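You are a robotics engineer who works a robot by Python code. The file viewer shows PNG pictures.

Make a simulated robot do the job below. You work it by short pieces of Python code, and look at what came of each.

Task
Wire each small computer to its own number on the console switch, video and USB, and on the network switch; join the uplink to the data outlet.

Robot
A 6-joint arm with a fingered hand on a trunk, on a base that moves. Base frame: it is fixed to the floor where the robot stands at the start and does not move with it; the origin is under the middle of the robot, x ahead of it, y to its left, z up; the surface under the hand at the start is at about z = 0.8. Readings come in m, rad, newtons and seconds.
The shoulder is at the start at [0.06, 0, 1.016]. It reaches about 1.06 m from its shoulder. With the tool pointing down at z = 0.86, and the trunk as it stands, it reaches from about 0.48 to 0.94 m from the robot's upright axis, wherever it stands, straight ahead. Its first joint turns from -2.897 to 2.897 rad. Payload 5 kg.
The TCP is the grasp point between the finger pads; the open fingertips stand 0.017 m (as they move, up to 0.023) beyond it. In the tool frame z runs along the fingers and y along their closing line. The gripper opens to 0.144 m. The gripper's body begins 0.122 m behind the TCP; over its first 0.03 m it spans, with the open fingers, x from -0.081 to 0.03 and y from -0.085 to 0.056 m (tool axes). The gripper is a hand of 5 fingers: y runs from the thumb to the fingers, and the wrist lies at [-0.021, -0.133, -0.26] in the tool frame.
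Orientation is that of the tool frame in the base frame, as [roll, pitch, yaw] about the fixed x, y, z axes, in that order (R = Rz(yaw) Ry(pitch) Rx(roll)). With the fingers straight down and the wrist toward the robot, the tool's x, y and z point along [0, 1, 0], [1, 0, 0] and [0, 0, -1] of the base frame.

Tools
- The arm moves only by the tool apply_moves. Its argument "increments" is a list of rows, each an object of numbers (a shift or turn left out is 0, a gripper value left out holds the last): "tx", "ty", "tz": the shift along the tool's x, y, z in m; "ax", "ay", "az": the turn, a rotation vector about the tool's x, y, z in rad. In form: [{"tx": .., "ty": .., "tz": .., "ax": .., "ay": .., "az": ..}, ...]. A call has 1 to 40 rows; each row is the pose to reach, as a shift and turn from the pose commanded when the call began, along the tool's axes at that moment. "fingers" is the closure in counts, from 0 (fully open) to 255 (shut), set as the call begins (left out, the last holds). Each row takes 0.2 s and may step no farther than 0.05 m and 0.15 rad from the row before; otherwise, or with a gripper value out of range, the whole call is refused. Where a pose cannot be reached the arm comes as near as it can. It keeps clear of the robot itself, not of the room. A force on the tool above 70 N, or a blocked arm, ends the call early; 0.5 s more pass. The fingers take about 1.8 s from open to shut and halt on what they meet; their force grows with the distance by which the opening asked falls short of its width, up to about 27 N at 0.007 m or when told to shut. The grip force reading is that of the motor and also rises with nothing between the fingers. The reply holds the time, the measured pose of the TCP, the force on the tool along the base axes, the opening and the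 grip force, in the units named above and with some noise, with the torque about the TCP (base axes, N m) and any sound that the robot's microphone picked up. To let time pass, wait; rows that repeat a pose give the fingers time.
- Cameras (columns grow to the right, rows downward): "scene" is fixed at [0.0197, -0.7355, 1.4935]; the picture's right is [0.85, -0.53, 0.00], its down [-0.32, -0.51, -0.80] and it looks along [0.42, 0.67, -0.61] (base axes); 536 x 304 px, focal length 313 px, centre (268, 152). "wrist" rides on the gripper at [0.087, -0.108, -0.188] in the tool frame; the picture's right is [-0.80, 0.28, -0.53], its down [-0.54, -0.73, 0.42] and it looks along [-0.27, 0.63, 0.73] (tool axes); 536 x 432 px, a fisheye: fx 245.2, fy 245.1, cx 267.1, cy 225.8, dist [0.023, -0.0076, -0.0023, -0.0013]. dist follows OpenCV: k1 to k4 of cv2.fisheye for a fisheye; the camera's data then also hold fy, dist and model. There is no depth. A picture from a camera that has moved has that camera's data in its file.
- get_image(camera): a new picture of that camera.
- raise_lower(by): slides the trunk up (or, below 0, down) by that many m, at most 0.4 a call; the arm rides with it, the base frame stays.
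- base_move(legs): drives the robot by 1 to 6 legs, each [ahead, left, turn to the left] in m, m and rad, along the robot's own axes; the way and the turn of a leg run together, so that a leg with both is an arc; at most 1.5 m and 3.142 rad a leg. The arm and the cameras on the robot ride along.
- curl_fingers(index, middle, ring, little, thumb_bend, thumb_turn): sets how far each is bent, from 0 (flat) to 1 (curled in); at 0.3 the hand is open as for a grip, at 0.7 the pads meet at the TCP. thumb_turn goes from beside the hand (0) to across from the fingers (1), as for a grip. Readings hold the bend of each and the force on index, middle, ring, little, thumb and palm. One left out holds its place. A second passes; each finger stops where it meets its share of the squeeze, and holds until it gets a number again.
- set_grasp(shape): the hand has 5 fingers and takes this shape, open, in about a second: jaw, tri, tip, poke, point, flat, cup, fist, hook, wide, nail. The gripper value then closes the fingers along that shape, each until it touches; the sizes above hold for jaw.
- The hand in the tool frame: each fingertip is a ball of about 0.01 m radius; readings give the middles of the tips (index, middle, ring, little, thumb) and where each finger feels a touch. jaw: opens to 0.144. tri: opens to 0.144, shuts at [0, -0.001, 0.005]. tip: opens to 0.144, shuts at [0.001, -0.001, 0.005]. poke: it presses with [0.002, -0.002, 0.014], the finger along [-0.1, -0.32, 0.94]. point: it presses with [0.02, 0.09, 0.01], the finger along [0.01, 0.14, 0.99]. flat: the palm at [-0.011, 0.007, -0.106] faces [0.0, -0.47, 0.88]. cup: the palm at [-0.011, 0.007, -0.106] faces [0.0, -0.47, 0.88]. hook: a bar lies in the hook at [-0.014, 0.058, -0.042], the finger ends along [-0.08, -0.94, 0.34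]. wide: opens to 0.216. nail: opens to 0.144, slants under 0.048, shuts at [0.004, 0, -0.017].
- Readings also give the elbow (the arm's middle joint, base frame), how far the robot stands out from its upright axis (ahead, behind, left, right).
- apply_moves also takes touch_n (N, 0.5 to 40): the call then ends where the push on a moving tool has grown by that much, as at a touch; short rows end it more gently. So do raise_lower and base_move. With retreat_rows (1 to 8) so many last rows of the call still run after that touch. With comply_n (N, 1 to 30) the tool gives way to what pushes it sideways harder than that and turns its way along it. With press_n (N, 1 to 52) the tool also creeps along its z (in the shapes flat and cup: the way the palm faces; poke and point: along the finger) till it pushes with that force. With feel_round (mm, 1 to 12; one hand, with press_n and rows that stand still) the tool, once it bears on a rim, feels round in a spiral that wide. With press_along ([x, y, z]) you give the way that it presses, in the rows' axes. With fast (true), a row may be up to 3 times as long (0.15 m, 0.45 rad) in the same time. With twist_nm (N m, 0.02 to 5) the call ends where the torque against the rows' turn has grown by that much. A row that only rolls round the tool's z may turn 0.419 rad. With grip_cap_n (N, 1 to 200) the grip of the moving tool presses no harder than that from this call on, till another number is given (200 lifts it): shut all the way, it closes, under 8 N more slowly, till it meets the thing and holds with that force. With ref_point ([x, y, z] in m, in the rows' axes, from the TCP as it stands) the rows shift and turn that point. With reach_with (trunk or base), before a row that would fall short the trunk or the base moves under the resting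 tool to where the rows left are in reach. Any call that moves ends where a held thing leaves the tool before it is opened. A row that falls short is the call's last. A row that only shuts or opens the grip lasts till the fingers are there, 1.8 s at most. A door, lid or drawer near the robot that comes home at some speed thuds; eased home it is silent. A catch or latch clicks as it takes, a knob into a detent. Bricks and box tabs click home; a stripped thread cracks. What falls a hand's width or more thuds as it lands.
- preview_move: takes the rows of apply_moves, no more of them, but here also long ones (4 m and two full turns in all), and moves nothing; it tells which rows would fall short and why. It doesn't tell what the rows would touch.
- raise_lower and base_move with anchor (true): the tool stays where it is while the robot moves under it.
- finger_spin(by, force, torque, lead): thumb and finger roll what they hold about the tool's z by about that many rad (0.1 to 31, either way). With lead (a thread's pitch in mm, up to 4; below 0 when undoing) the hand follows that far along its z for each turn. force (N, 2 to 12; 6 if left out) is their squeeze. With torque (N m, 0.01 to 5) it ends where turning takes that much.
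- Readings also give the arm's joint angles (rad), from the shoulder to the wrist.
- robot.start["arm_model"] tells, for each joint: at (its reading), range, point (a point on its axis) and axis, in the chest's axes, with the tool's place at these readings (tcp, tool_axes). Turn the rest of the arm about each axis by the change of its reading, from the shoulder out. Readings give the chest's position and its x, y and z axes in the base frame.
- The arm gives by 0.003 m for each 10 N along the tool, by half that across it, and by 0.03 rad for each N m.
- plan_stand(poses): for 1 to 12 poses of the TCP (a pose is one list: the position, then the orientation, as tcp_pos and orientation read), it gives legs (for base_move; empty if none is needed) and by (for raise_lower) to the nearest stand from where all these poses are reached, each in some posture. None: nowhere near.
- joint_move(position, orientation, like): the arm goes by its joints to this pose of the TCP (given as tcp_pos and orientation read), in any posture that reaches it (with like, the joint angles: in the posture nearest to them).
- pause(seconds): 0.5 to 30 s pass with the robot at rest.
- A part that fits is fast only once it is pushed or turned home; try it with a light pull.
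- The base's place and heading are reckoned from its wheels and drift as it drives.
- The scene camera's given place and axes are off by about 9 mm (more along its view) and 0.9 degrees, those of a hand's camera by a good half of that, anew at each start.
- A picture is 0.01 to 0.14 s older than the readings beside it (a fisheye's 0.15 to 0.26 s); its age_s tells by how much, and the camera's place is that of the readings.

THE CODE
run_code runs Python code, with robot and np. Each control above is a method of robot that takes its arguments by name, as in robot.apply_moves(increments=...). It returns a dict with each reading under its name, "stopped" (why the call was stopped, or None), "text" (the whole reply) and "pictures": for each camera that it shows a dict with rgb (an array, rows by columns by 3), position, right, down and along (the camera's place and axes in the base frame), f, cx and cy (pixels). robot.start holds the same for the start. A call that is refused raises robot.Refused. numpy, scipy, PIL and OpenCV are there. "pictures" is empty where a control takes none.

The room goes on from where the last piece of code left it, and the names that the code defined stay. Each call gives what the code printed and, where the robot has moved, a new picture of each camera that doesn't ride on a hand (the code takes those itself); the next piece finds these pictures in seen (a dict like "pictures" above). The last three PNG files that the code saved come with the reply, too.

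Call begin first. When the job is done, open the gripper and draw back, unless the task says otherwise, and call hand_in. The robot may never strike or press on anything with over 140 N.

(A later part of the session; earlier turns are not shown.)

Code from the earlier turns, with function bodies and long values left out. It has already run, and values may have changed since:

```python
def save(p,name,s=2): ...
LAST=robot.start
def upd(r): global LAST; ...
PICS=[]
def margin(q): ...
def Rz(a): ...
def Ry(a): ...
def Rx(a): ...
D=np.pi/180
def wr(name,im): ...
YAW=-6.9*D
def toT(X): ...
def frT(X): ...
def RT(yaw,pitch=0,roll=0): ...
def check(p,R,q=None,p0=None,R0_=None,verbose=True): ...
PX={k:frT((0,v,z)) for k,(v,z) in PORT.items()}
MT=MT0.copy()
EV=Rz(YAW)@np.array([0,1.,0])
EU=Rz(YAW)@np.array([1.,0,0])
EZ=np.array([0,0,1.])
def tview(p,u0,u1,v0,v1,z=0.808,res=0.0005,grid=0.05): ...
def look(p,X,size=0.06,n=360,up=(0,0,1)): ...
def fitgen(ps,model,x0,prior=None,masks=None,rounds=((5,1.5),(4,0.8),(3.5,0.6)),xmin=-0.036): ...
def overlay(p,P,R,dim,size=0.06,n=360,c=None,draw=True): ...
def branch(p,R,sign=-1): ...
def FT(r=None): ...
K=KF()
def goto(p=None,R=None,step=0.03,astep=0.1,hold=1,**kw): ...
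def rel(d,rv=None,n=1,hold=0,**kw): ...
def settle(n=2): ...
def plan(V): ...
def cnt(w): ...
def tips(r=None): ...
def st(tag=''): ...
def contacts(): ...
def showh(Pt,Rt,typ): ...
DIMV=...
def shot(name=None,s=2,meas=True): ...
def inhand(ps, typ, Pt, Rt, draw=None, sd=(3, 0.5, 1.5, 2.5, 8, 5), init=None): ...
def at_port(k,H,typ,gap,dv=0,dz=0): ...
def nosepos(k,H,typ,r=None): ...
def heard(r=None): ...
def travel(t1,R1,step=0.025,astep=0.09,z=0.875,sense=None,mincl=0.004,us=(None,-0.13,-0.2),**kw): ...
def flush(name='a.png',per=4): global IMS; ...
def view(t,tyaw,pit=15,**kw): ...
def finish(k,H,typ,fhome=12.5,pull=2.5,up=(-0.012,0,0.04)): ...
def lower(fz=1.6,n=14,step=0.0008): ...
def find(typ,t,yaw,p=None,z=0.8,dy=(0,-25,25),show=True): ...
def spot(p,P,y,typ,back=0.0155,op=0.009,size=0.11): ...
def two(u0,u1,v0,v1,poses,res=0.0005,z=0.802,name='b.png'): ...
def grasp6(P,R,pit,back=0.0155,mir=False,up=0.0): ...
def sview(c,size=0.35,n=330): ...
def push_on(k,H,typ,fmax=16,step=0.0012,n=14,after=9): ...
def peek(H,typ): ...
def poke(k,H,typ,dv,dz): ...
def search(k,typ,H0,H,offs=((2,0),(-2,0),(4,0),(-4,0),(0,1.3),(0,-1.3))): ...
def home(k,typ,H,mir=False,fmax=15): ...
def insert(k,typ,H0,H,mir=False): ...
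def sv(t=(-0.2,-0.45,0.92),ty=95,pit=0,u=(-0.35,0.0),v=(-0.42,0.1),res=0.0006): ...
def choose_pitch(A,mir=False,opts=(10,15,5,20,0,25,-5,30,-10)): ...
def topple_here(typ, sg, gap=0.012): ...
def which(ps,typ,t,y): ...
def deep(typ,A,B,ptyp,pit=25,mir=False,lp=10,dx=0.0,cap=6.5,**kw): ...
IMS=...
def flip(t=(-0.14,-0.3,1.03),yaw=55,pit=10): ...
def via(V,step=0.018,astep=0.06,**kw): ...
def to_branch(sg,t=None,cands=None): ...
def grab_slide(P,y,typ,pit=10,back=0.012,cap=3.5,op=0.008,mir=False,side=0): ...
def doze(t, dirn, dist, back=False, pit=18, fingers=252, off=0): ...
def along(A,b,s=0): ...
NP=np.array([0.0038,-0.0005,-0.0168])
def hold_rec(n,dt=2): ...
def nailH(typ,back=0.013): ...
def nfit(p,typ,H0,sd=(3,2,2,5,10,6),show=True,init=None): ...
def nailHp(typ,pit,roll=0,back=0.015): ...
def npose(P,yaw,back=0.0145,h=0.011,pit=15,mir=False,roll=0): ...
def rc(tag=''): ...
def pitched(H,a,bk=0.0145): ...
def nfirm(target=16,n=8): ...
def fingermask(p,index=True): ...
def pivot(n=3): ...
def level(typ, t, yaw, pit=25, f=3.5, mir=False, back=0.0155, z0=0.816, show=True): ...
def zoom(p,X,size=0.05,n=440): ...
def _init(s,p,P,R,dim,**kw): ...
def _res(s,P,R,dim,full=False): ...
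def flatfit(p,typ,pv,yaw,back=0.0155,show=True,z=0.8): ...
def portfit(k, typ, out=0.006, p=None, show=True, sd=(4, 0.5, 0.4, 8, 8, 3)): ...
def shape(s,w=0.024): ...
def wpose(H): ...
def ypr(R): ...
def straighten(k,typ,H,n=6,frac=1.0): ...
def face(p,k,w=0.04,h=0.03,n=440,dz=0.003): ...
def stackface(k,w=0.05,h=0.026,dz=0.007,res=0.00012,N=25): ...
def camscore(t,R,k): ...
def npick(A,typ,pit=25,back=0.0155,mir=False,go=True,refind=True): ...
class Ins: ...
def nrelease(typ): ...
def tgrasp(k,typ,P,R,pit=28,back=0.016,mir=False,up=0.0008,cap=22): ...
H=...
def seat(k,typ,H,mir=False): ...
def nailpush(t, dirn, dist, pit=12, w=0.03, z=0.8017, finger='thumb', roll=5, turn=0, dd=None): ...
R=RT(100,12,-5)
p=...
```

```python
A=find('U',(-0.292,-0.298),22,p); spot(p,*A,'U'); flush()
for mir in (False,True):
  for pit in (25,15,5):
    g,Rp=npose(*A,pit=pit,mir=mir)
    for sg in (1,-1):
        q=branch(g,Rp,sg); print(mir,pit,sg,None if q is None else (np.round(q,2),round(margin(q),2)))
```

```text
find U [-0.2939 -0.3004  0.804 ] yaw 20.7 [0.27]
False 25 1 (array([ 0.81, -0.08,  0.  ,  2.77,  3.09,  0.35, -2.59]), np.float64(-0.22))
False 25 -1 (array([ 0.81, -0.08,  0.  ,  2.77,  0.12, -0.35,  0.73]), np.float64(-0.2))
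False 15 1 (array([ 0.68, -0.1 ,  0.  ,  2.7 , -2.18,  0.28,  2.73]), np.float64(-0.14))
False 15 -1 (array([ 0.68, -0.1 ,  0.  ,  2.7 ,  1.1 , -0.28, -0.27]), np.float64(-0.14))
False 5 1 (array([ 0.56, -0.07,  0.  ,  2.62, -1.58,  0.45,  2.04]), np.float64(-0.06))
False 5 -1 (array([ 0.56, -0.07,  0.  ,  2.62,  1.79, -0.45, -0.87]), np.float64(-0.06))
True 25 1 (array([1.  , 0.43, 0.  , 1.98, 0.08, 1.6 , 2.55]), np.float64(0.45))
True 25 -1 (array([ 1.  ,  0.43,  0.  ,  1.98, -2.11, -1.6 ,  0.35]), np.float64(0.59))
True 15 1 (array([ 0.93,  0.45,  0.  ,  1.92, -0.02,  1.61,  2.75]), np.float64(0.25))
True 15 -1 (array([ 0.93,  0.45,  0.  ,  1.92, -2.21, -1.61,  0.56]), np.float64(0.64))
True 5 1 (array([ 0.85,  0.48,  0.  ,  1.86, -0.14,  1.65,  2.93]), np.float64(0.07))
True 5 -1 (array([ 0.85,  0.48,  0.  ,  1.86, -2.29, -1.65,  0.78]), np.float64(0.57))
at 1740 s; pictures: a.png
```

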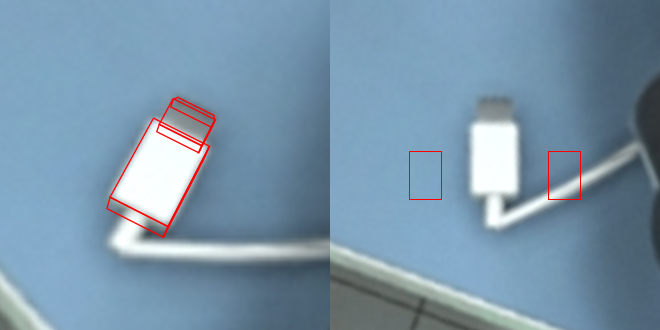

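```python
try:
    rel((0,0,0.02)); shape('tip',0.002); doze((-0.281,-0.322),112,0.05); p=view((-0.31,-0.29),125,15); wr('b.png',tview(p,-0.36,-0.1,-0.48,-0.2,res=0.0004,z=0.803))
finally: flush()
```

```text
doze z 0.8176
 T [-0.2972 -0.2767  0.8186] F [ 0.3 -0.4  0.7] w 0.0003 ff [0.1, 0.0] tips [[1.8, 5.8, 5.9], [-0.4, -11.1, 4.2]] touch None
at 1764 s; pictures: scene, b.png
```

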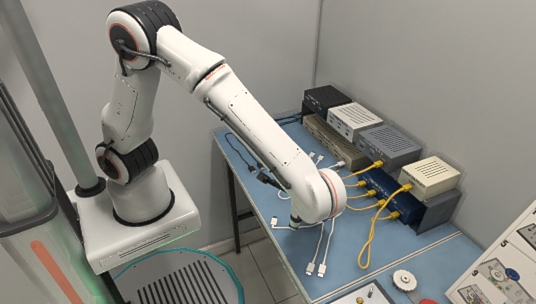

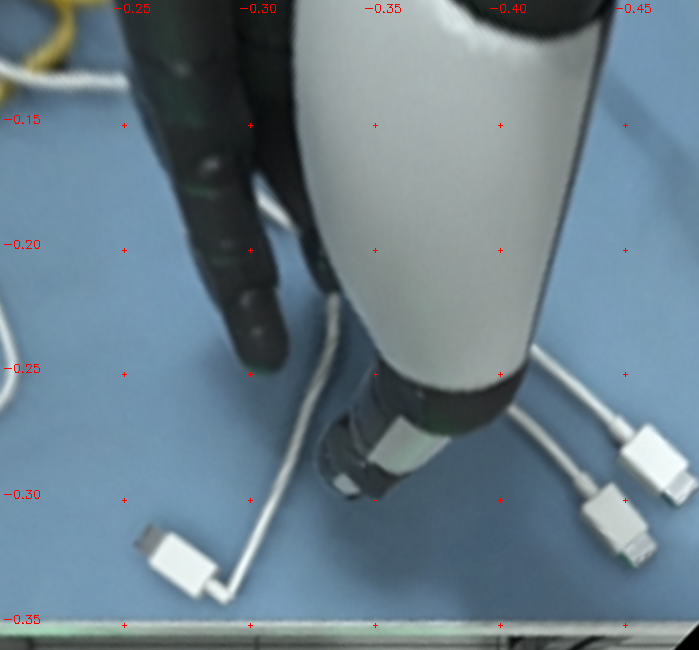

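```python
def ncord(t,yaw,pit=12,w=0.014,cap=10):
    if LAST.get('shape')!='nail':
        if K.p[2]<0.86: rel((0,0,0.86-K.p[2]),n=4)
        shape('nail',w)
    g,Rp=npose(frT((t[0],t[1],0.8)),yaw,back=-0.003,pit=pit); travel(toT(g+[0,0,0.035]),Rp,z=0.85,fingers=cnt(w),grip_cap_n=5); settle(1)
    goto(g+[0,0,0.006],Rp,step=0.005,touch_n=5); lower(fz=2.2); print('ball h %.1f'%(((K.p+K.R@NP)[2]+FT()[2]/2200-0.8)*1e3)); IMS.append(look(shot(),frT((t[0],t[1],0.803)),0.09,330))
    for c in (5,cap): rel((0,0,0),hold=3,fingers=255,grip_cap_n=c,meas=False)
    rc('cord'); rel((0,0,0.003),hold=1); rc('cord up'); IMS.append(look(shot(),frT((t[0],t[1],0.803)),0.09,330))
try:
    ncord((-0.293,-0.3125),159); rel((0.03,-0.005,0),n=6,hold=1); rc(); IMS.append(look(shot(),K.p+K.R@NP,0.14,330))
finally: flush()
```

```text
ball h 10.7
cord w 0.0001 ff 1.5 1.8 F [ 0.4 -0.4  3.7] [[-4.7, -5.4, 7.6], [-6.2, 8.2, 10.7]] [[5.8, 7.3, -14.7], [3.5, -9.9, -18.0]]
cord up w 0.0001 ff 0.0 0.1 F [-0.   1.1  0.7] None [[5.3, 7.4, -14.8], [3.1, -10.9, -18.5]]
 w 0.0001 ff 0.0 0.0 F [-1.3 -0.2  0.5] None [[5.3, 7.4, -14.8], [3.1, -10.9, -18.5]]
at 1790 s; pictures: scene, a.png
```

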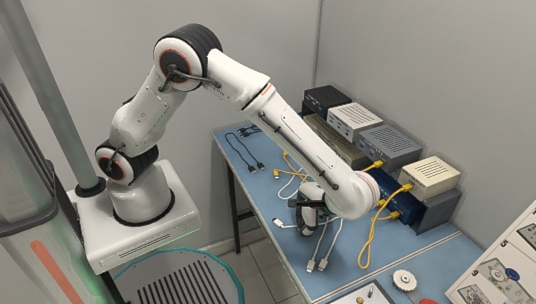

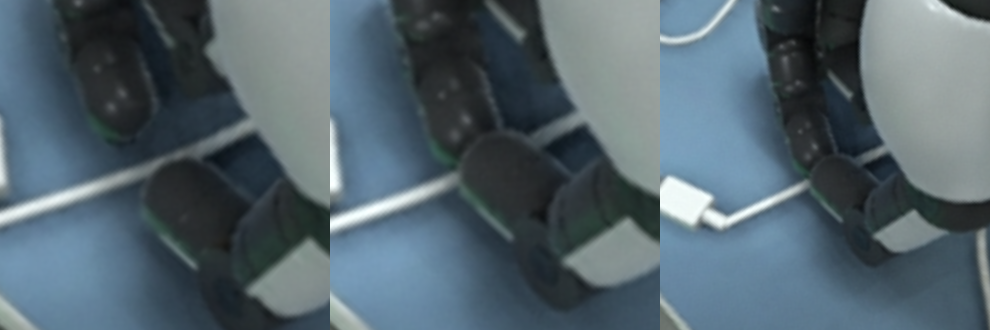

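```python
try:
    rel((0.04,0.0,0.001),n=8,hold=1); rc(); IMS.append(look(shot(),K.p+K.R@NP,0.16,330))
    rel((0,0,0),hold=3,fingers=cnt(0.016)); rel((0,0,0.04),n=4); p=view((-0.26,-0.29),135,15); wr('b.png',tview(p,-0.36,-0.05,-0.48,-0.15,res=0.0004,z=0.803))
finally: flush()
```

```text
w 0.0001 ff 0.1 0.0 F [ 0.5 -0.3  0.4] None [[5.3, 7.4, -14.8], [3.1, -10.9, -18.5]]
at 1799 s; pictures: scene, b.png, a.png
```

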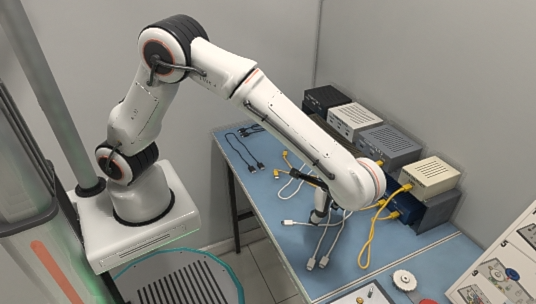

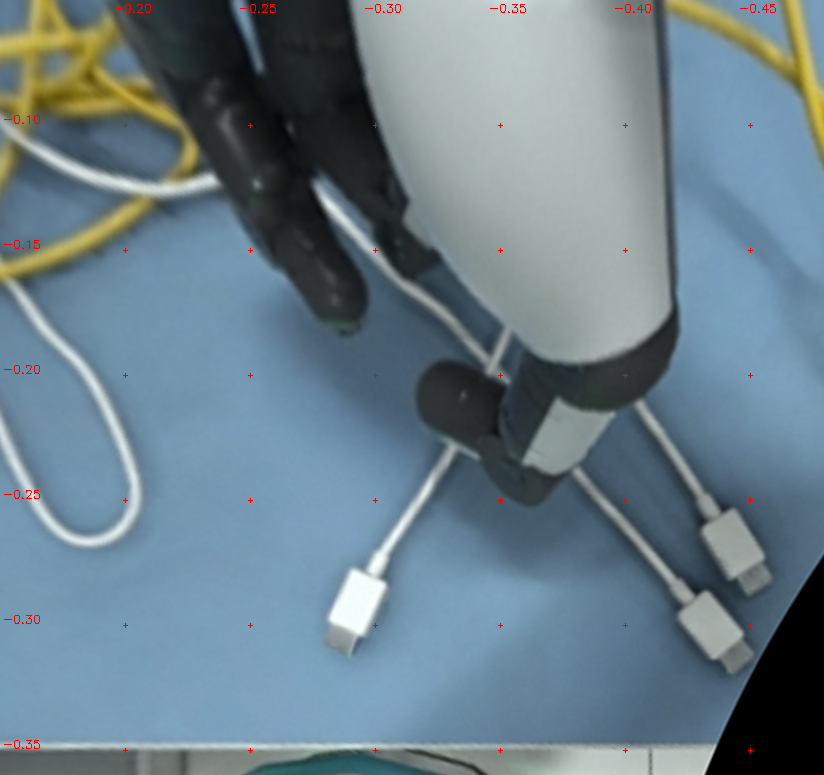

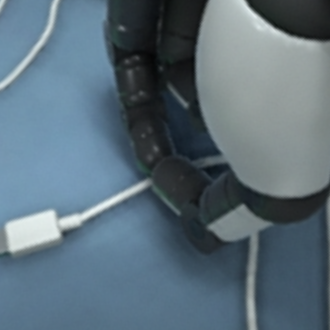

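```python
A=find('U',(-0.30,-0.29),157,p)
ps=two(-0.24,-0.06,-0.44,-0.22,[((-0.17,-0.42,0.86),100,10),((-0.13,-0.42,0.86),140,10)],res=0.00035); flush()
```

```text
find U [-0.3024 -0.2898  0.804 ] yaw 155.7 [0.12]
cam [-0.291  -0.3844  1.0618]
cam [-0.2462 -0.4686  1.0609]
at 1805 s; pictures: scene, b.png, a.png
```

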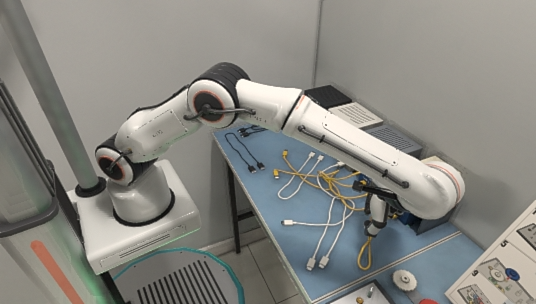

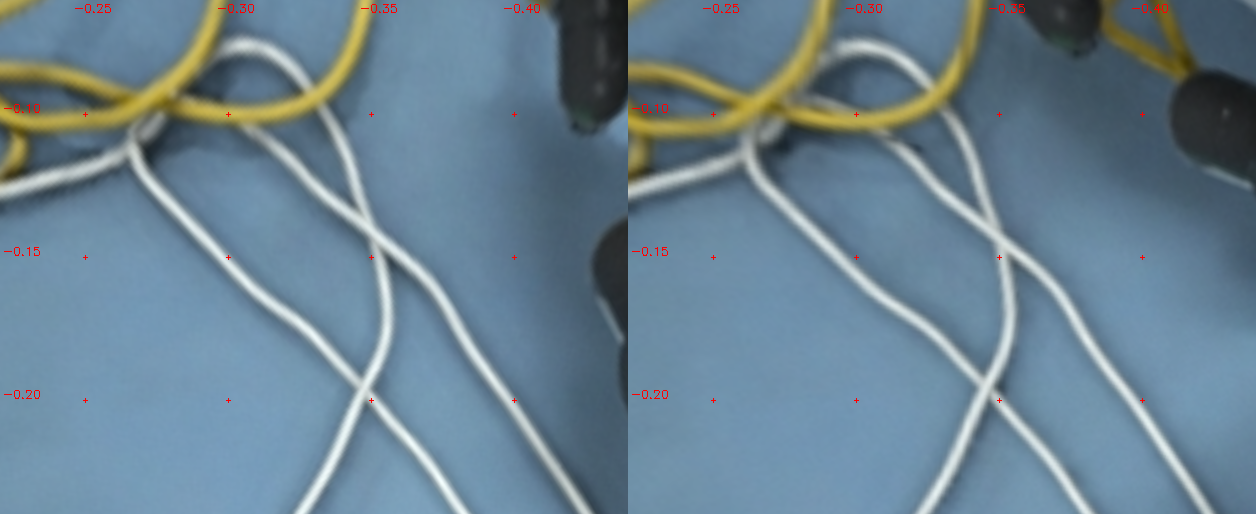

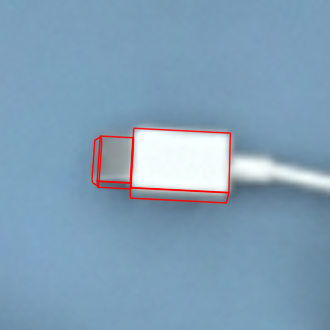

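```python
try:
    H0=npick(A,'U'); rel((0,0,0.012),n=3,hold=1); rc('lift'); rel((0.06,-0.01,0.07),n=8,hold=1); rc(); p=shot('b.png'); H=inhand([p],'U',*H0,IMS,sd=(2,0.5,2,3,6,3)); showh(*H,'U'); sview((-0.16,-0.33,0.83),0.35)
finally: flush()
```

```text
find U [-0.3024 -0.2912  0.804 ] yaw 156.4 [0.06]
ball h 11.4
down w 0.0264 ff 4.7 0.3 F [1.1 1.6 4.8] None [[3.7, 23.2, -16.3], [2.6, -25.7, -18.0]]
shut w 0.0089 ff 17.3 18.6 F [-0.1 -1.1  3.5] [[-3.6, -7.8, 5.2], [-4.5, 7.7, 8.8]] [[4.2, 13.1, -16.1], [3.4, -17.8, -18.1]]
  nose [24.2 -1.4  1. ] roll -0.1 yaw -2.5 pitch 24.9 contacts in plug [[-15.8, -8.1, 2.7], [-18.1, 7.6, 1.6]]
lift w 0.0081 ff 7.5 7.9 F [ 1.2  0.2 -0.8] [[-4.9, -7.5, 6.0], [-4.8, 8.2, 10.0]] [[5.0, 13.2, -15.0], [3.4, -17.8, -18.1]]
 w 0.0081 ff 7.4 8.0 F [-0.2  0.4 -0.7] [[-5.4, -7.6, 6.2], [-4.2, 8.3, 9.7]] [[5.0, 13.2, -15.0], [3.4, -17.8, -18.1]]
  nose [23.2 -1.4  3. ] roll -3.7 yaw -1.6 pitch 23.9 contacts in plug [[-16.9, -8.7, 1.0], [-17.7, 7.8, 0.6]]
at 1829 s; pictures: scene, b.png, a.png
```

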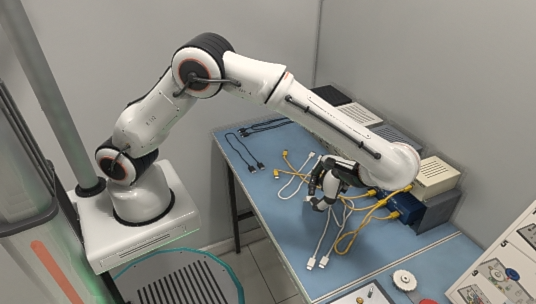

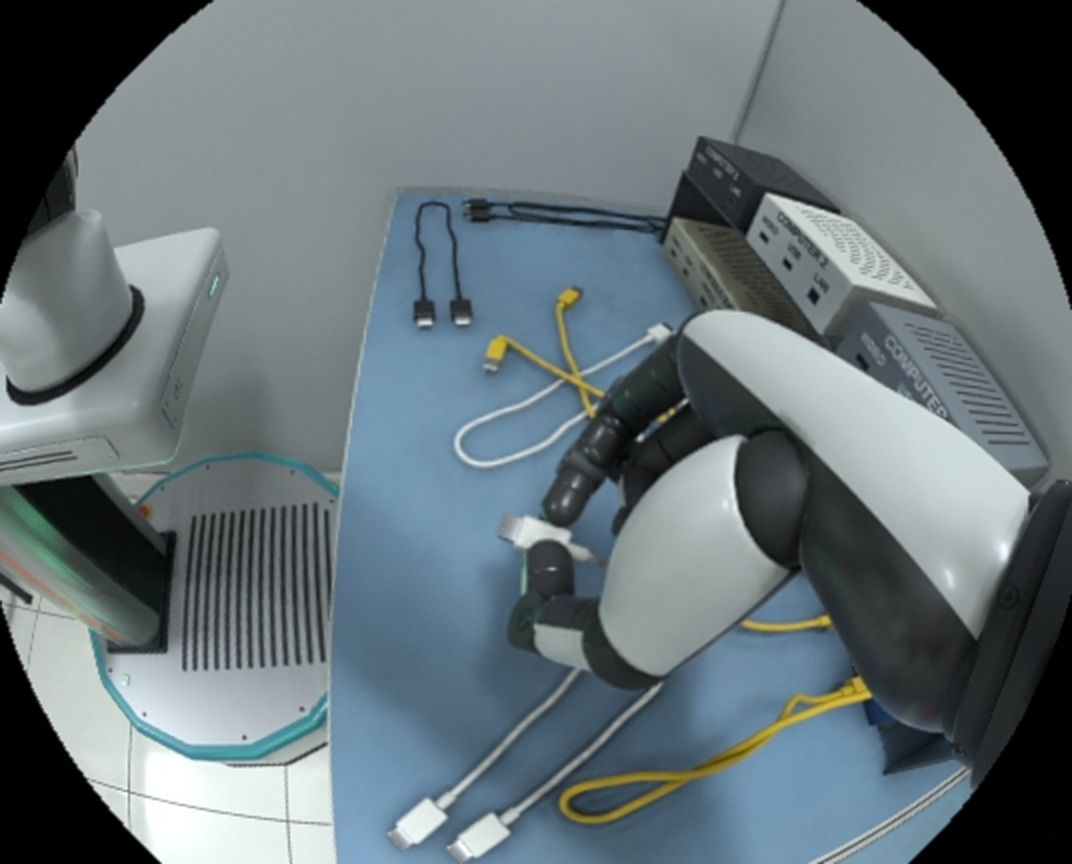

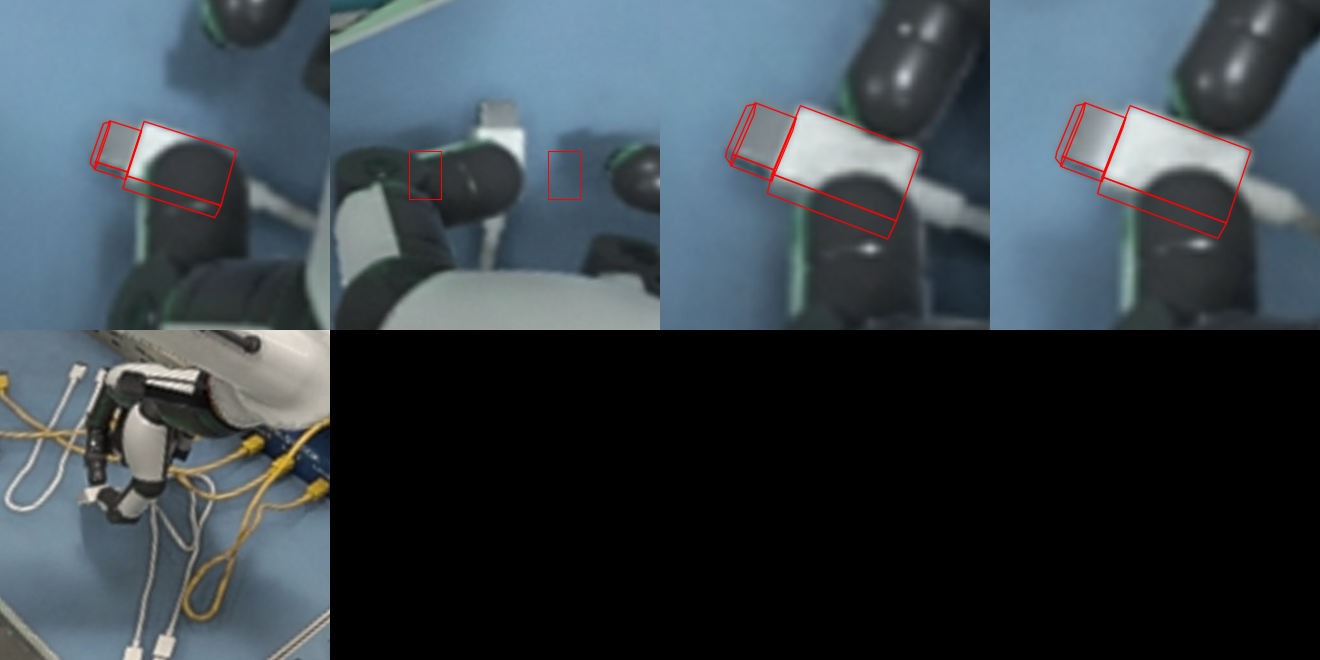

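```python
NSD=(2,0.5,1.2,2.5,6,3)
def npresent(k,typ,H0,z=None,sense=None,gap=0.03):
    g,Rp=at_port(k,H0,typ,gap,0,0.004); travel(toT(g),Rp,z=z or max(0.85,g[2]),step=0.018,astep=0.08,sense=sense); rc('at '+k)
    if contacts() is None: raise RuntimeError('lost')
    shot(); H=inhand([PICS[-1]],typ,*H0,IMS,sd=NSD); showh(*H,typ); return H
try:
    H=npresent('C3U','U',H,z=0.92,sense=-1); save(PICS[-1],'b.png'); sview((-0.12,-0.28,0.86),0.35); hold_rec(1,2); shot(); H=inhand([PICS[-1]],'U',*H,IMS,sd=NSD); showh(*H,'U')
finally: flush()
```

```text
at C3U w 0.003 ff 11.2 11.7 F [0.2 0.2 0. ] [[-4.6, -6.3, 8.8], [-4.8, 6.5, 10.7]] [[4.2, 11.2, -15.0], [1.6, -18.1, -15.9]]
  nose [24.  -3.2  4. ] roll -3.4 yaw -0.6 pitch 21.9 contacts in plug [[-18.4, -8.6, 0.4], [-19.1, 7.8, -1.4]]
1843 w 0.003 ff 11.2 11.7 [[-4.9, -7.1, 8.9], [-4.3, 7.3, 9.7]] [[4.2, 11.2, -15.0], [1.6, -18.1, -15.9]]
  nose [24.6 -3.   5. ] roll -2.1 yaw -0.1 pitch 21.5 contacts in plug [[-18.8, -8.1, 0.7], [-20.8, 7.5, -0.3]]
at 1844 s; pictures: scene, b.png, a.png
```

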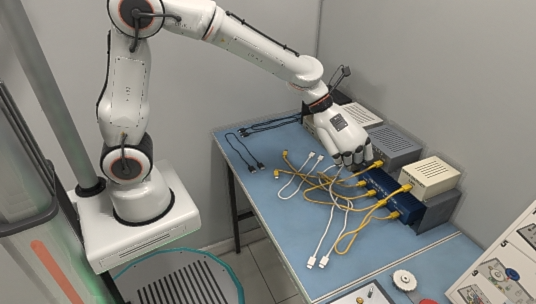

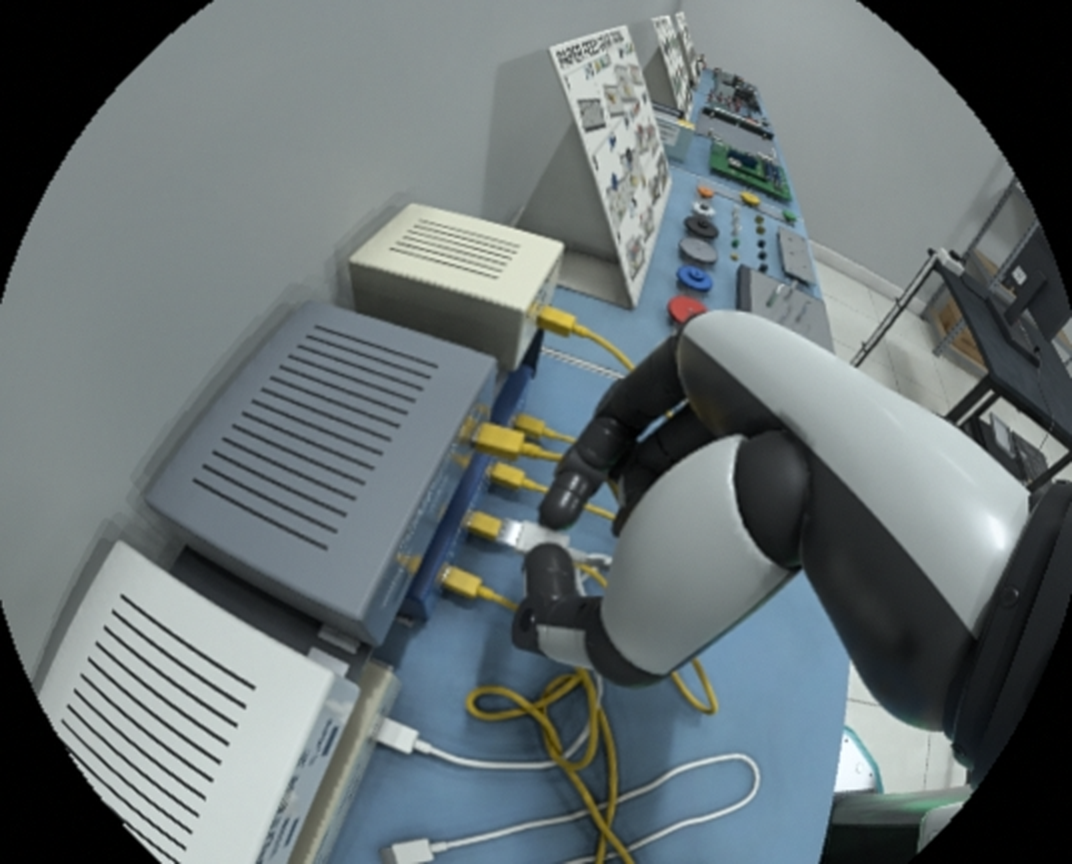

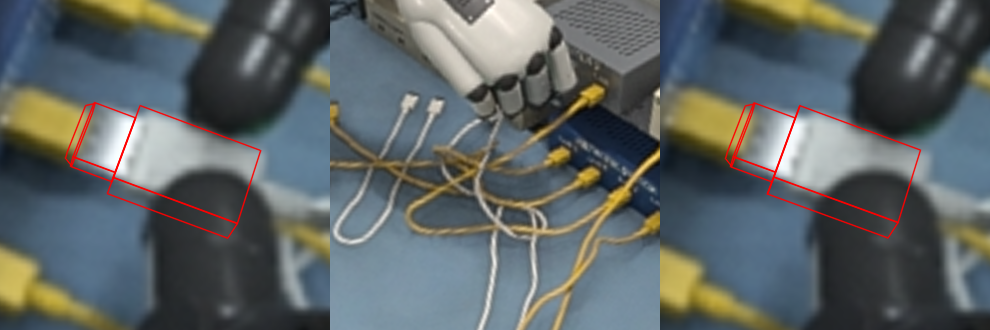

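```python
NSD=(0.8,0.5,1.2,2.5,5,3)
def mdepth(I,n=3):
    d=[]
    for i in range(n): d.append(nosepos(I.k,I.H,I.typ)[0]); 
    return 0.5*np.mean(d)+0.5*I.depth()
def nstart(k,typ,H0,H,dv=0,dz=0,f=6,gap=0.008,fit=True):
    for it in range(2):
        g,Rp=at_port(k,H,typ,gap,dv,dz); goto(g,Rp,step=0.008,astep=0.05); 
        if it==0: settle(1); goto(g,Rp)
        if not fit: break
        shot(); H2=inhand([PICS[-1]],typ,*H0,IMS,sd=NSD); showh(*H2,typ); d=np.linalg.norm((H2[0]+H2[1][:,0]*0.009)-(H[0]+H[1][:,0]*0.009)); H=H2
        if d<0.001: break
    I=Ins(k,typ,H,dv,dz); I.x[0]=-0.0025; I.go(hold=1); I.x[0]=-0.0005; I.go(); I.say(); I.press(f,step=0.0012); print('nose',np.round(nosepos(k,H,typ),1)); peek(H,typ); rc(); return I
try:
    I=nstart('C3U','U',H0,H)
finally: flush()
```

```text
nose [22.7 -3.6  3.8] roll -2.0 yaw -0.6 pitch 26.0 contacts in plug [[-16.6, -8.9, -2.1], [-18.3, 7.5, -3.2]]
  nose [23.2 -3.6  2.9] roll -3.2 yaw -1.4 pitch 23.7 contacts in plug [[-16.7, -8.4, -2.3], [-18.0, 6.7, -2.6]]
 x [-0.5  0.   0. ] a [0. 0. 0.] F [-2.   0.7  2.7] d -1.4 ff 24.3 20.9
 x [0.7 0.2 0.5] a [0. 0. 0.] F [-1.8  0.3  3.2] d -0.1 ff 24.1 21.0
 x [1.9 0.2 1. ] a [0. 0. 0.] F [-3.2 -0.1  2.8] d 0.4 ff 24.1 20.6
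 x [3.1 0.2 1.5] a [0. 0. 0.] F [-3.1 -0.3  1.7] d 1.7 ff 23.1 20.2
 x [4.3 0.2 2. ] a [0. 0. 0.] F [-4.2 -0.7  1.6] d 2.4 ff 22.9 20.2
 x [ 5.1 -0.   2.5] a [0. 0. 0.] F [-4.8 -0.5  1. ] d 2.9 ff 21.8 20.0
 x [ 5.6 -0.   2.8] a [0. 0. 0.] F [-7.1 -0.2  0.2] d 2.5 ff 21.1 20.2
nose [2.4 0.2 1.8]
 w 0.0022 ff 21.1 20.3 F [-6.6 -0.1  0.1] [[-6.8, -6.5, 6.9], [-5.6, 7.5, 10.6]] [[5.1, 11.1, -13.6], [0.9, -17.9, -15.7]]
at 1856 s; pictures: scene, a.png
```

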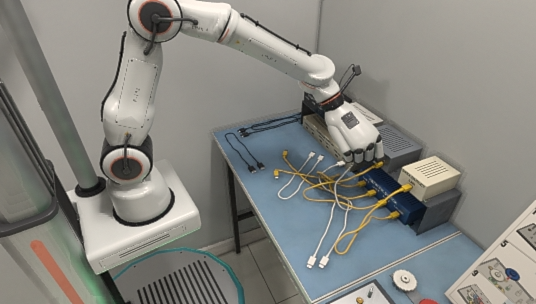

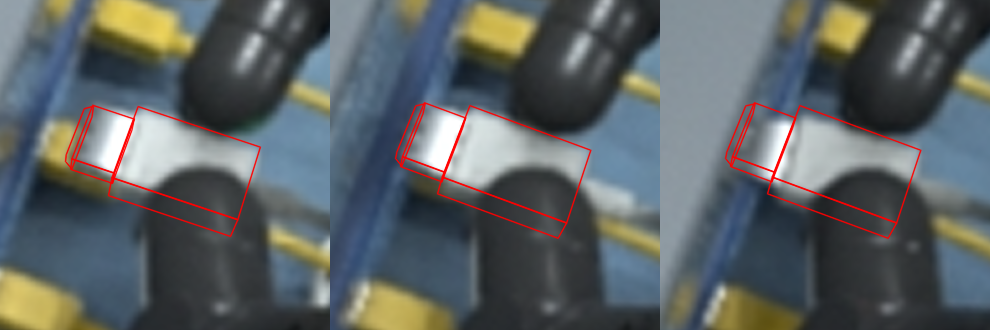

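```python
def confine(I,amp=(0.0018,0.0018)):
    out=[]
    for ax in (1,2):
        x0=I.x[ax]; fs=[]
        for d in (1,-1): I.x[ax]=x0+d*amp[ax-1]; fs.append(I.go()[ax]); I.say('probe')
        I.x[ax]=x0+np.clip(amp[ax-1]*(fs[0]+fs[1])/max(fs[1]-fs[0],1),-0.001,0.001); I.go(); out.append(fs[1]-fs[0])
    return out
try:
    print(confine(I)); I.say(); I.press(8.5,step=0.001); print(np.round(nosepos('C3U',I.H,'U'),1)); peek(I.H,'U'); rc()
finally: flush()
```

```text
probe x [5.6 1.8 2.8] a [0. 0. 0.] F [-5.8 -1.9  0.1] d 3.0 ff 21.4 19.6
probe x [ 5.6 -1.8  2.8] a [0. 0. 0.] F [-5.6  2.8  1.8] d 3.1 ff 20.3 22.0
probe x [5.6 0.3 4.6] a [0. 0. 0.] F [-7.5 -0.1 -0.9] d 2.3 ff 19.6 20.4
probe x [5.6 0.3 1. ] a [0. 0. 0.] F [-5.5 -0.4  2.9] d 3.2 ff 23.7 21.0
[np.float64(4.790488436126628), np.float64(3.7399999999999998)]
 x [5.6 0.3 3.8] a [0. 0. 0.] F [-6.9  0.6 -0.6] d 2.5 ff 20.3 20.9
 x [6.4 0.3 3.8] a [0. 0. 0.] F [-6.8  0.6 -0.4] d 3.3 ff 20.3 21.0
 x [7.1 0.3 3.8] a [0. 0. 0.] F [-7.1 -0.7  0.2] d 4.0 ff 20.1 20.2
 x [7.8 0.1 3.8] a [0. 0. 0.] F [-6.9 -1.1  0.2] d 4.7 ff 20.1 20.2
 x [ 8.5 -0.2  3.8] a [0. 0. 0.] F [-8.7  0.8  0.6] d 4.6 ff 20.2 21.7
[ 5.9 -0.9  2.4]
 w 0.0005 ff 21.1 0.0 F [-10.4  -0.3   0.3] None [[12.0, 1.7, -19.1], [3.5, -11.3, -19.1]]
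at 1864 s; pictures: scene, a.png
```

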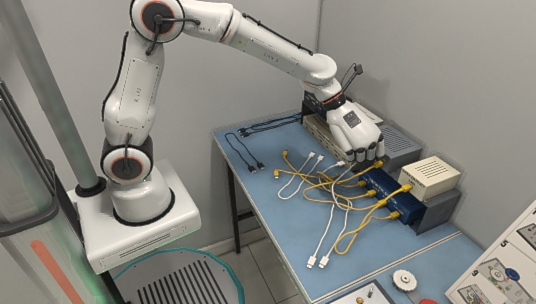

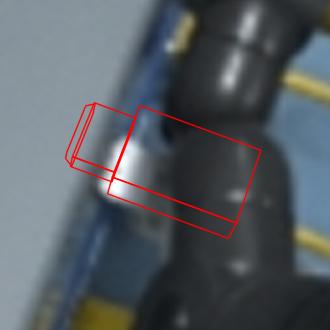

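```python
upd(robot.pause(seconds=0.5)); st(); print(heard()); p=shot('b.png'); IMS.append(look(p,PX['C3U']-EU*0.015,0.1,330)); sview((-0.03,-0.26,0.9),0.2); flush()
```

```text
T [-0.0138 -0.2645  0.9274] F [-0.   0.2  0. ] w 0.0 ff [0.0, 0.0] tips [[6.1, 4.2, -17.0], [1.3, -9.8, -19.1]] touch None 
[]
at 1865 s; pictures: scene, b.png, a.png
```

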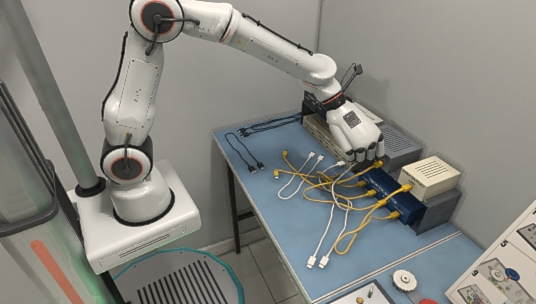

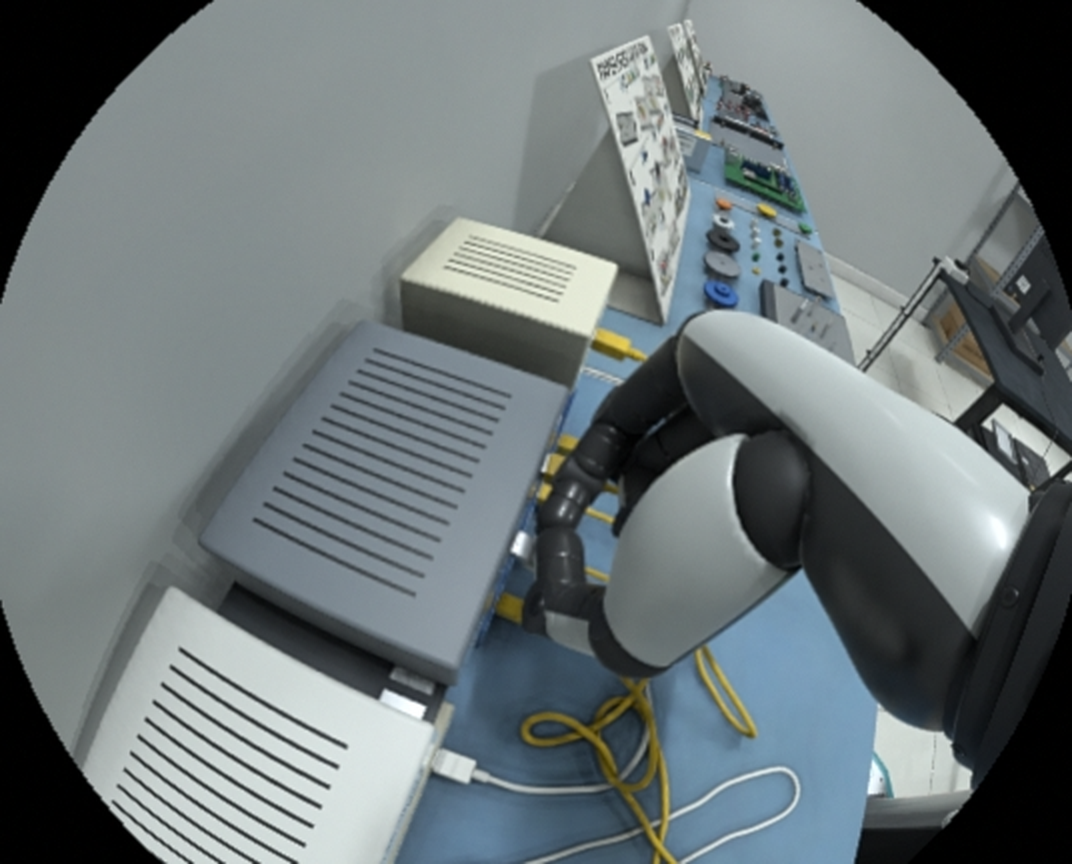

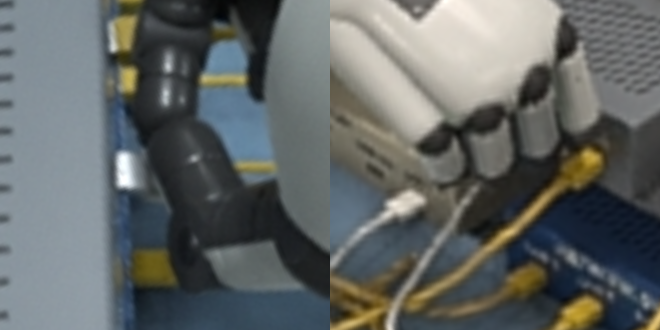

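```python
def portfit2(k,typ,ps,out=0.007,yaw=0,pit=0,roll=0,show=True,sd=(3,0.7,0.7,10,10,3)):
    dm=np.array(DIMV[typ]); sd=np.array(sd,float)
    def model(x):
        R=Rz(YAW+yaw*D+x[3]*0.04)@Ry(pit*D+x[4]*0.04)@Rx(roll*D+x[5]*0.04); return PX[k]+EV*x[1]/1e3+EZ*x[2]/1e3-R[:,0]*(out+x[0]/1e3),R,dm
    x,c,_=fitgen(ps,model,np.zeros(6),prior=lambda x:np.r_[x[:3]/sd[:3],x[3:]*0.04/D/sd[3:]],masks=[fingermask(p) for p in ps],rounds=((7,2.3),(6,1.6),(5,1.1),(4,0.8),(3.5,0.6)))
    if show: IMS.extend(overlay(p,*model(x),size=0.06,n=330) for p in ps)
    P,R,_=model(x); print('portfit',k,'gap %.1f'%(out*1e3+x[0]),np.round(x[1:3],1),'ypr',ypr(R),np.round(c,2)); return P,R,max(c)
try:
    rel((-0.006,0,0.012),n=3); rel((-0.03,0,0.03),n=4,hold=1); shape('tip',0.026)
    goto(frT((-0.06,-0.26,0.965)),RT(0,28)); settle(1); pa=shot()
    goto(frT((-0.075,-0.275,0.965)),RT(35,15)); settle(1); pb=shot('b.png')
    for pit in (-10,-25): P,R,c=portfit2('C3U','U',[pa,pb],pit=pit)
finally: flush()
```

```text
portfit C3U gap 8.4 [ 0.5 -0.6] ypr [ -2.9 -14.2  -1.4] [0.34 0.38]
portfit C3U gap 8.3 [ 0.6 -0.3] ypr [  0.2 -21.7  -2.3] [0.34 0.37]
at 1879 s; pictures: scene, b.png, a.png
```

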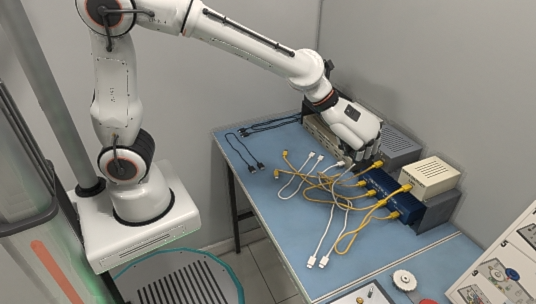

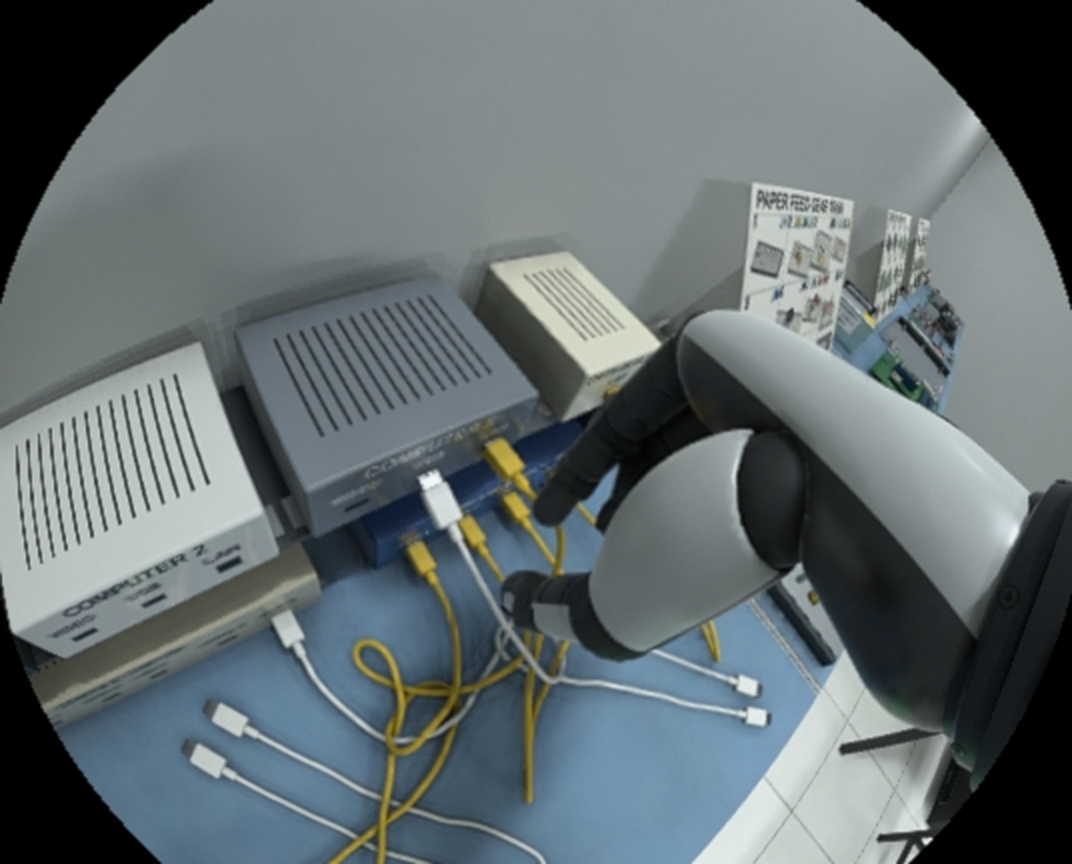

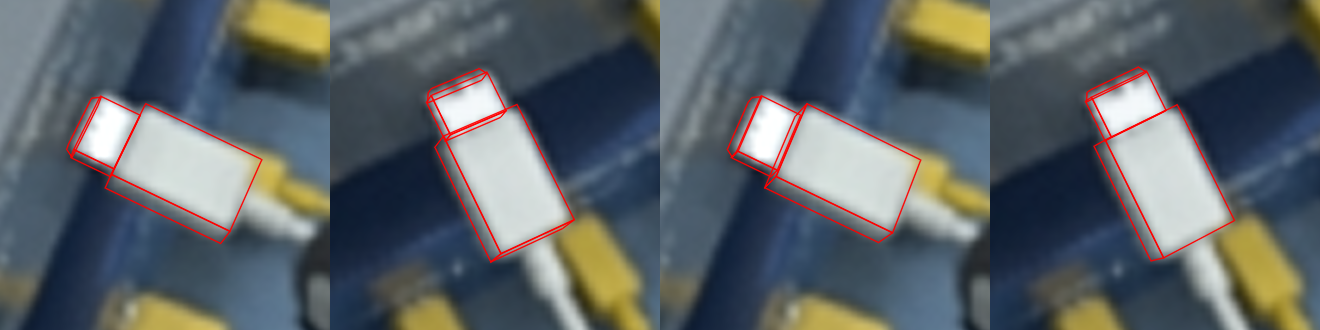

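```python
try:
    t=(-0.085,-0.25,0.975); R=RT(10,10,-45); print(toT(frT(t)+R@MT)); V=[(t,R)]; plan(V); via(V); settle(1); pc=shot('b.png')
    for pit in (-12,-25): P,R,c=portfit2('C3U','U',[pc,pb,pa],pit=pit,out=0.008)
finally: flush(per=3)
```

```text
[-0.0668 -0.0213  1.0373]
q [-0.07  0.33  0.    2.07 -2.07  1.67  2.02] margin 0.43 jump 0.16 err 0.0000 {'table': 0.15, 'dev': 0.049, 'wall': 0.197, 'back': 0.174}
portfit C3U gap 10.8 [2.2 3.8] ypr [-5.3 -7.7 -0.9] [0.54 0.42 0.37]
portfit C3U gap 8.2 [ 0.5 -0.6] ypr [  0.7 -22.9  -2.3] [0.46 0.37 0.33]
at 1885 s; pictures: scene, b.png, a.png
```

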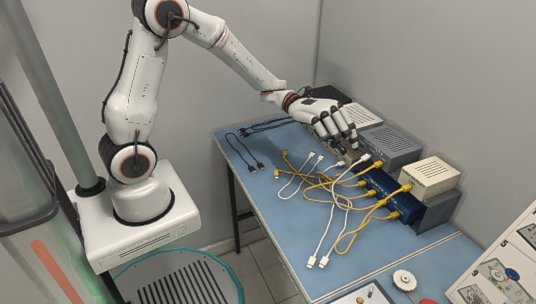

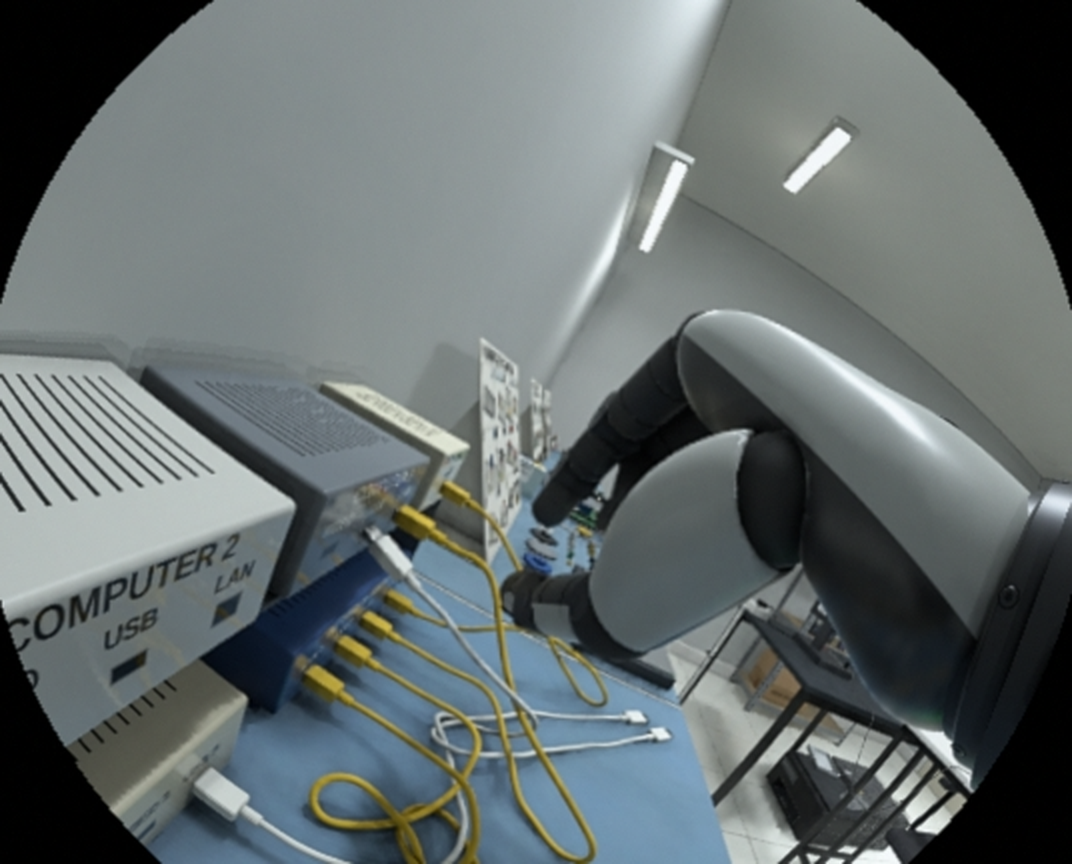

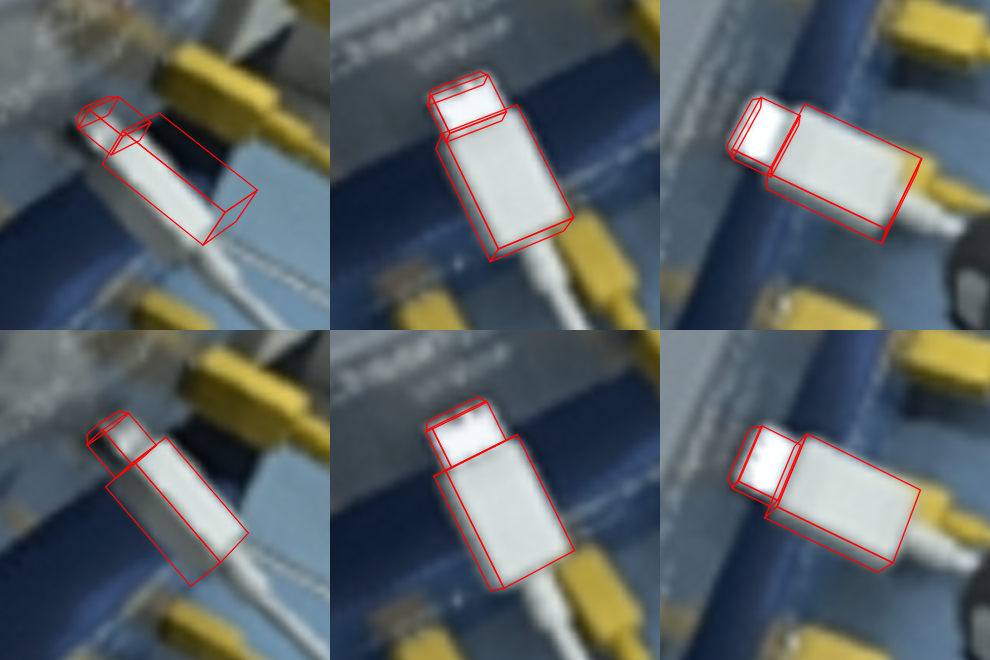

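```python
try:
    g,Rp=grasp6(P,R,30,back=0.0155,up=0.0008); V=[(toT(g+[-0.02,0,0.04]),Rp)]; plan(V); via(V,fingers=cnt(0.026)); print(check(g,Rp)[4])
    H0=tgrasp('C3U','U',P,R,pit=30,back=0.0155); peek(H0,'U')
    rel((-0.012,0,0),n=4,hold=1); rc(); g,Rp=at_port('C3U',H0,'U',0.012); goto(g,Rp,step=0.006,astep=0.05); settle(1); rc()
    shot(); H=inhand([PICS[-1]],'U',*H0,IMS,sd=NSD); showh(*H,'U')
finally: flush()
```

```text
q [ 0.24  0.08  0.    2.28 -2.07  0.71  3.22] margin -0.22 jump 0.09 err 0.0000 {'table': 0.15, 'dev': 0.033, 'wall': 0.201, 'back': 0.166}
Traceback (most recent call last):
  File "code181", line 2, in <module>
    g,Rp=grasp6(P,R,30,back=0.0155,up=0.0008); V=[(toT(g+[-0.02,0,0.04]),Rp)]; plan(V); via(V,fingers=cnt(0.026)); print(check(g,Rp)[4])
                                                                                        ~~~^^^^^^^^^^^^^^^^^^^^^^
  File "code119", line 3, in via
    ps=[(frT(t),R) for t,R in V]; q,M,J,E,C=chain(ps); assert M>0.03 and J<0.36 and E<0.002 and min(C.values())>0.003,(M,J,E,C)
                                                              ^^^^^^^^^^^^^^^^^^^^^^^^^^^^^^^^^^^^^^^^^^^^^^^^^^^^^^^
AssertionError: (np.float64(-0.21895620155848805), np.float64(0.08749958378674538), np.float64(2.3583731813827456e-06), {'table': 0.15, 'dev': 0.033, 'wall': 0.201, 'back': 0.166})
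at 1885 s; pictures: none, as the robot has not moved
```

```python
try:
    for pit in (22,18,14):
        g,Rp=grasp6(P,R,pit,back=0.0155,up=0.0008); q=branch(g,Rp,1); print(pit,np.round(q,2),margin(q))
        if margin(q)>0.1: break
    V=[(toT(g+[-0.02,0,0.04]),Rp)]; plan(V); via(V,fingers=cnt(0.026)); print(check(g,Rp)[4])
    H0=tgrasp('C3U','U',P,R,pit=pit,back=0.0155); peek(H0,'U')
    rel((-0.012,0,0),n=4,hold=1); rc(); g,Rp=at_port('C3U',H0,'U',0.012); goto(g,Rp,step=0.006,astep=0.05); settle(1); rc()
    shot(); H=inhand([PICS[-1]],'U',*H0,IMS,sd=NSD); showh(*H,'U')
finally: flush()
```

```text
22 [ 0.22  0.2   0.    2.16 -1.85  0.71  2.97] 0.028695378856529175
18 [ 0.21  0.2   0.    2.12 -1.69  0.72  2.77] 0.22797354313094154
q [ 0.22  0.09  0.    2.15 -1.58  0.72  2.62] margin 0.38 jump 0.06 err 0.0000 {'table': 0.15, 'dev': 0.033, 'wall': 0.201, 'back': 0.166}
q [ 0.21  0.2   0.    2.11 -1.69  0.72  2.77] margin 0.23 jump 0.03 err 0.0000 {'table': 0.113, 'dev': 0.013, 'wall': 0.273, 'back': 0.146}
{'table': 0.113, 'dev': 0.013, 'wall': 0.273, 'back': 0.146}
tgrasp w 0.0108 ff 21.5 21.2 F [-0.7 -0.6  0.2] [[-0.8, -5.8, -1.2], [-0.3, 8.2, 1.5]] [[1.1, 13.4, 6.0], [0.0, -16.7, 3.7]]
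  nose [23.4 -1.  12.8] roll 0.0 yaw 0.0 pitch 18.0 contacts in plug [[-15.4, -8.6, 0.5], [-15.9, 7.5, -0.1]]
 w 0.0108 ff 21.4 21.3 F [-0.4  0.3 -0.4] [[-0.2, -6.1, -0.7], [-0.3, 8.7, 1.9]] [[1.1, 13.4, 6.0], [0.0, -16.7, 3.7]]
 w 0.0108 ff 21.1 21.2 F [-0.9 -0.8 -0.4] [[0.4, -5.6, -1.2], [0.9, 8.8, 1.2]] [[1.1, 13.4, 6.0], [0.0, -16.7, 3.7]]
  nose [23.7 -1.2 11.7] roll 2.7 yaw 3.1 pitch 17.2 contacts in plug [[-14.9, -8.5, 0.3], [-13.8, 8.3, -1.2]]
at 1904 s; pictures: scene, a.png
```

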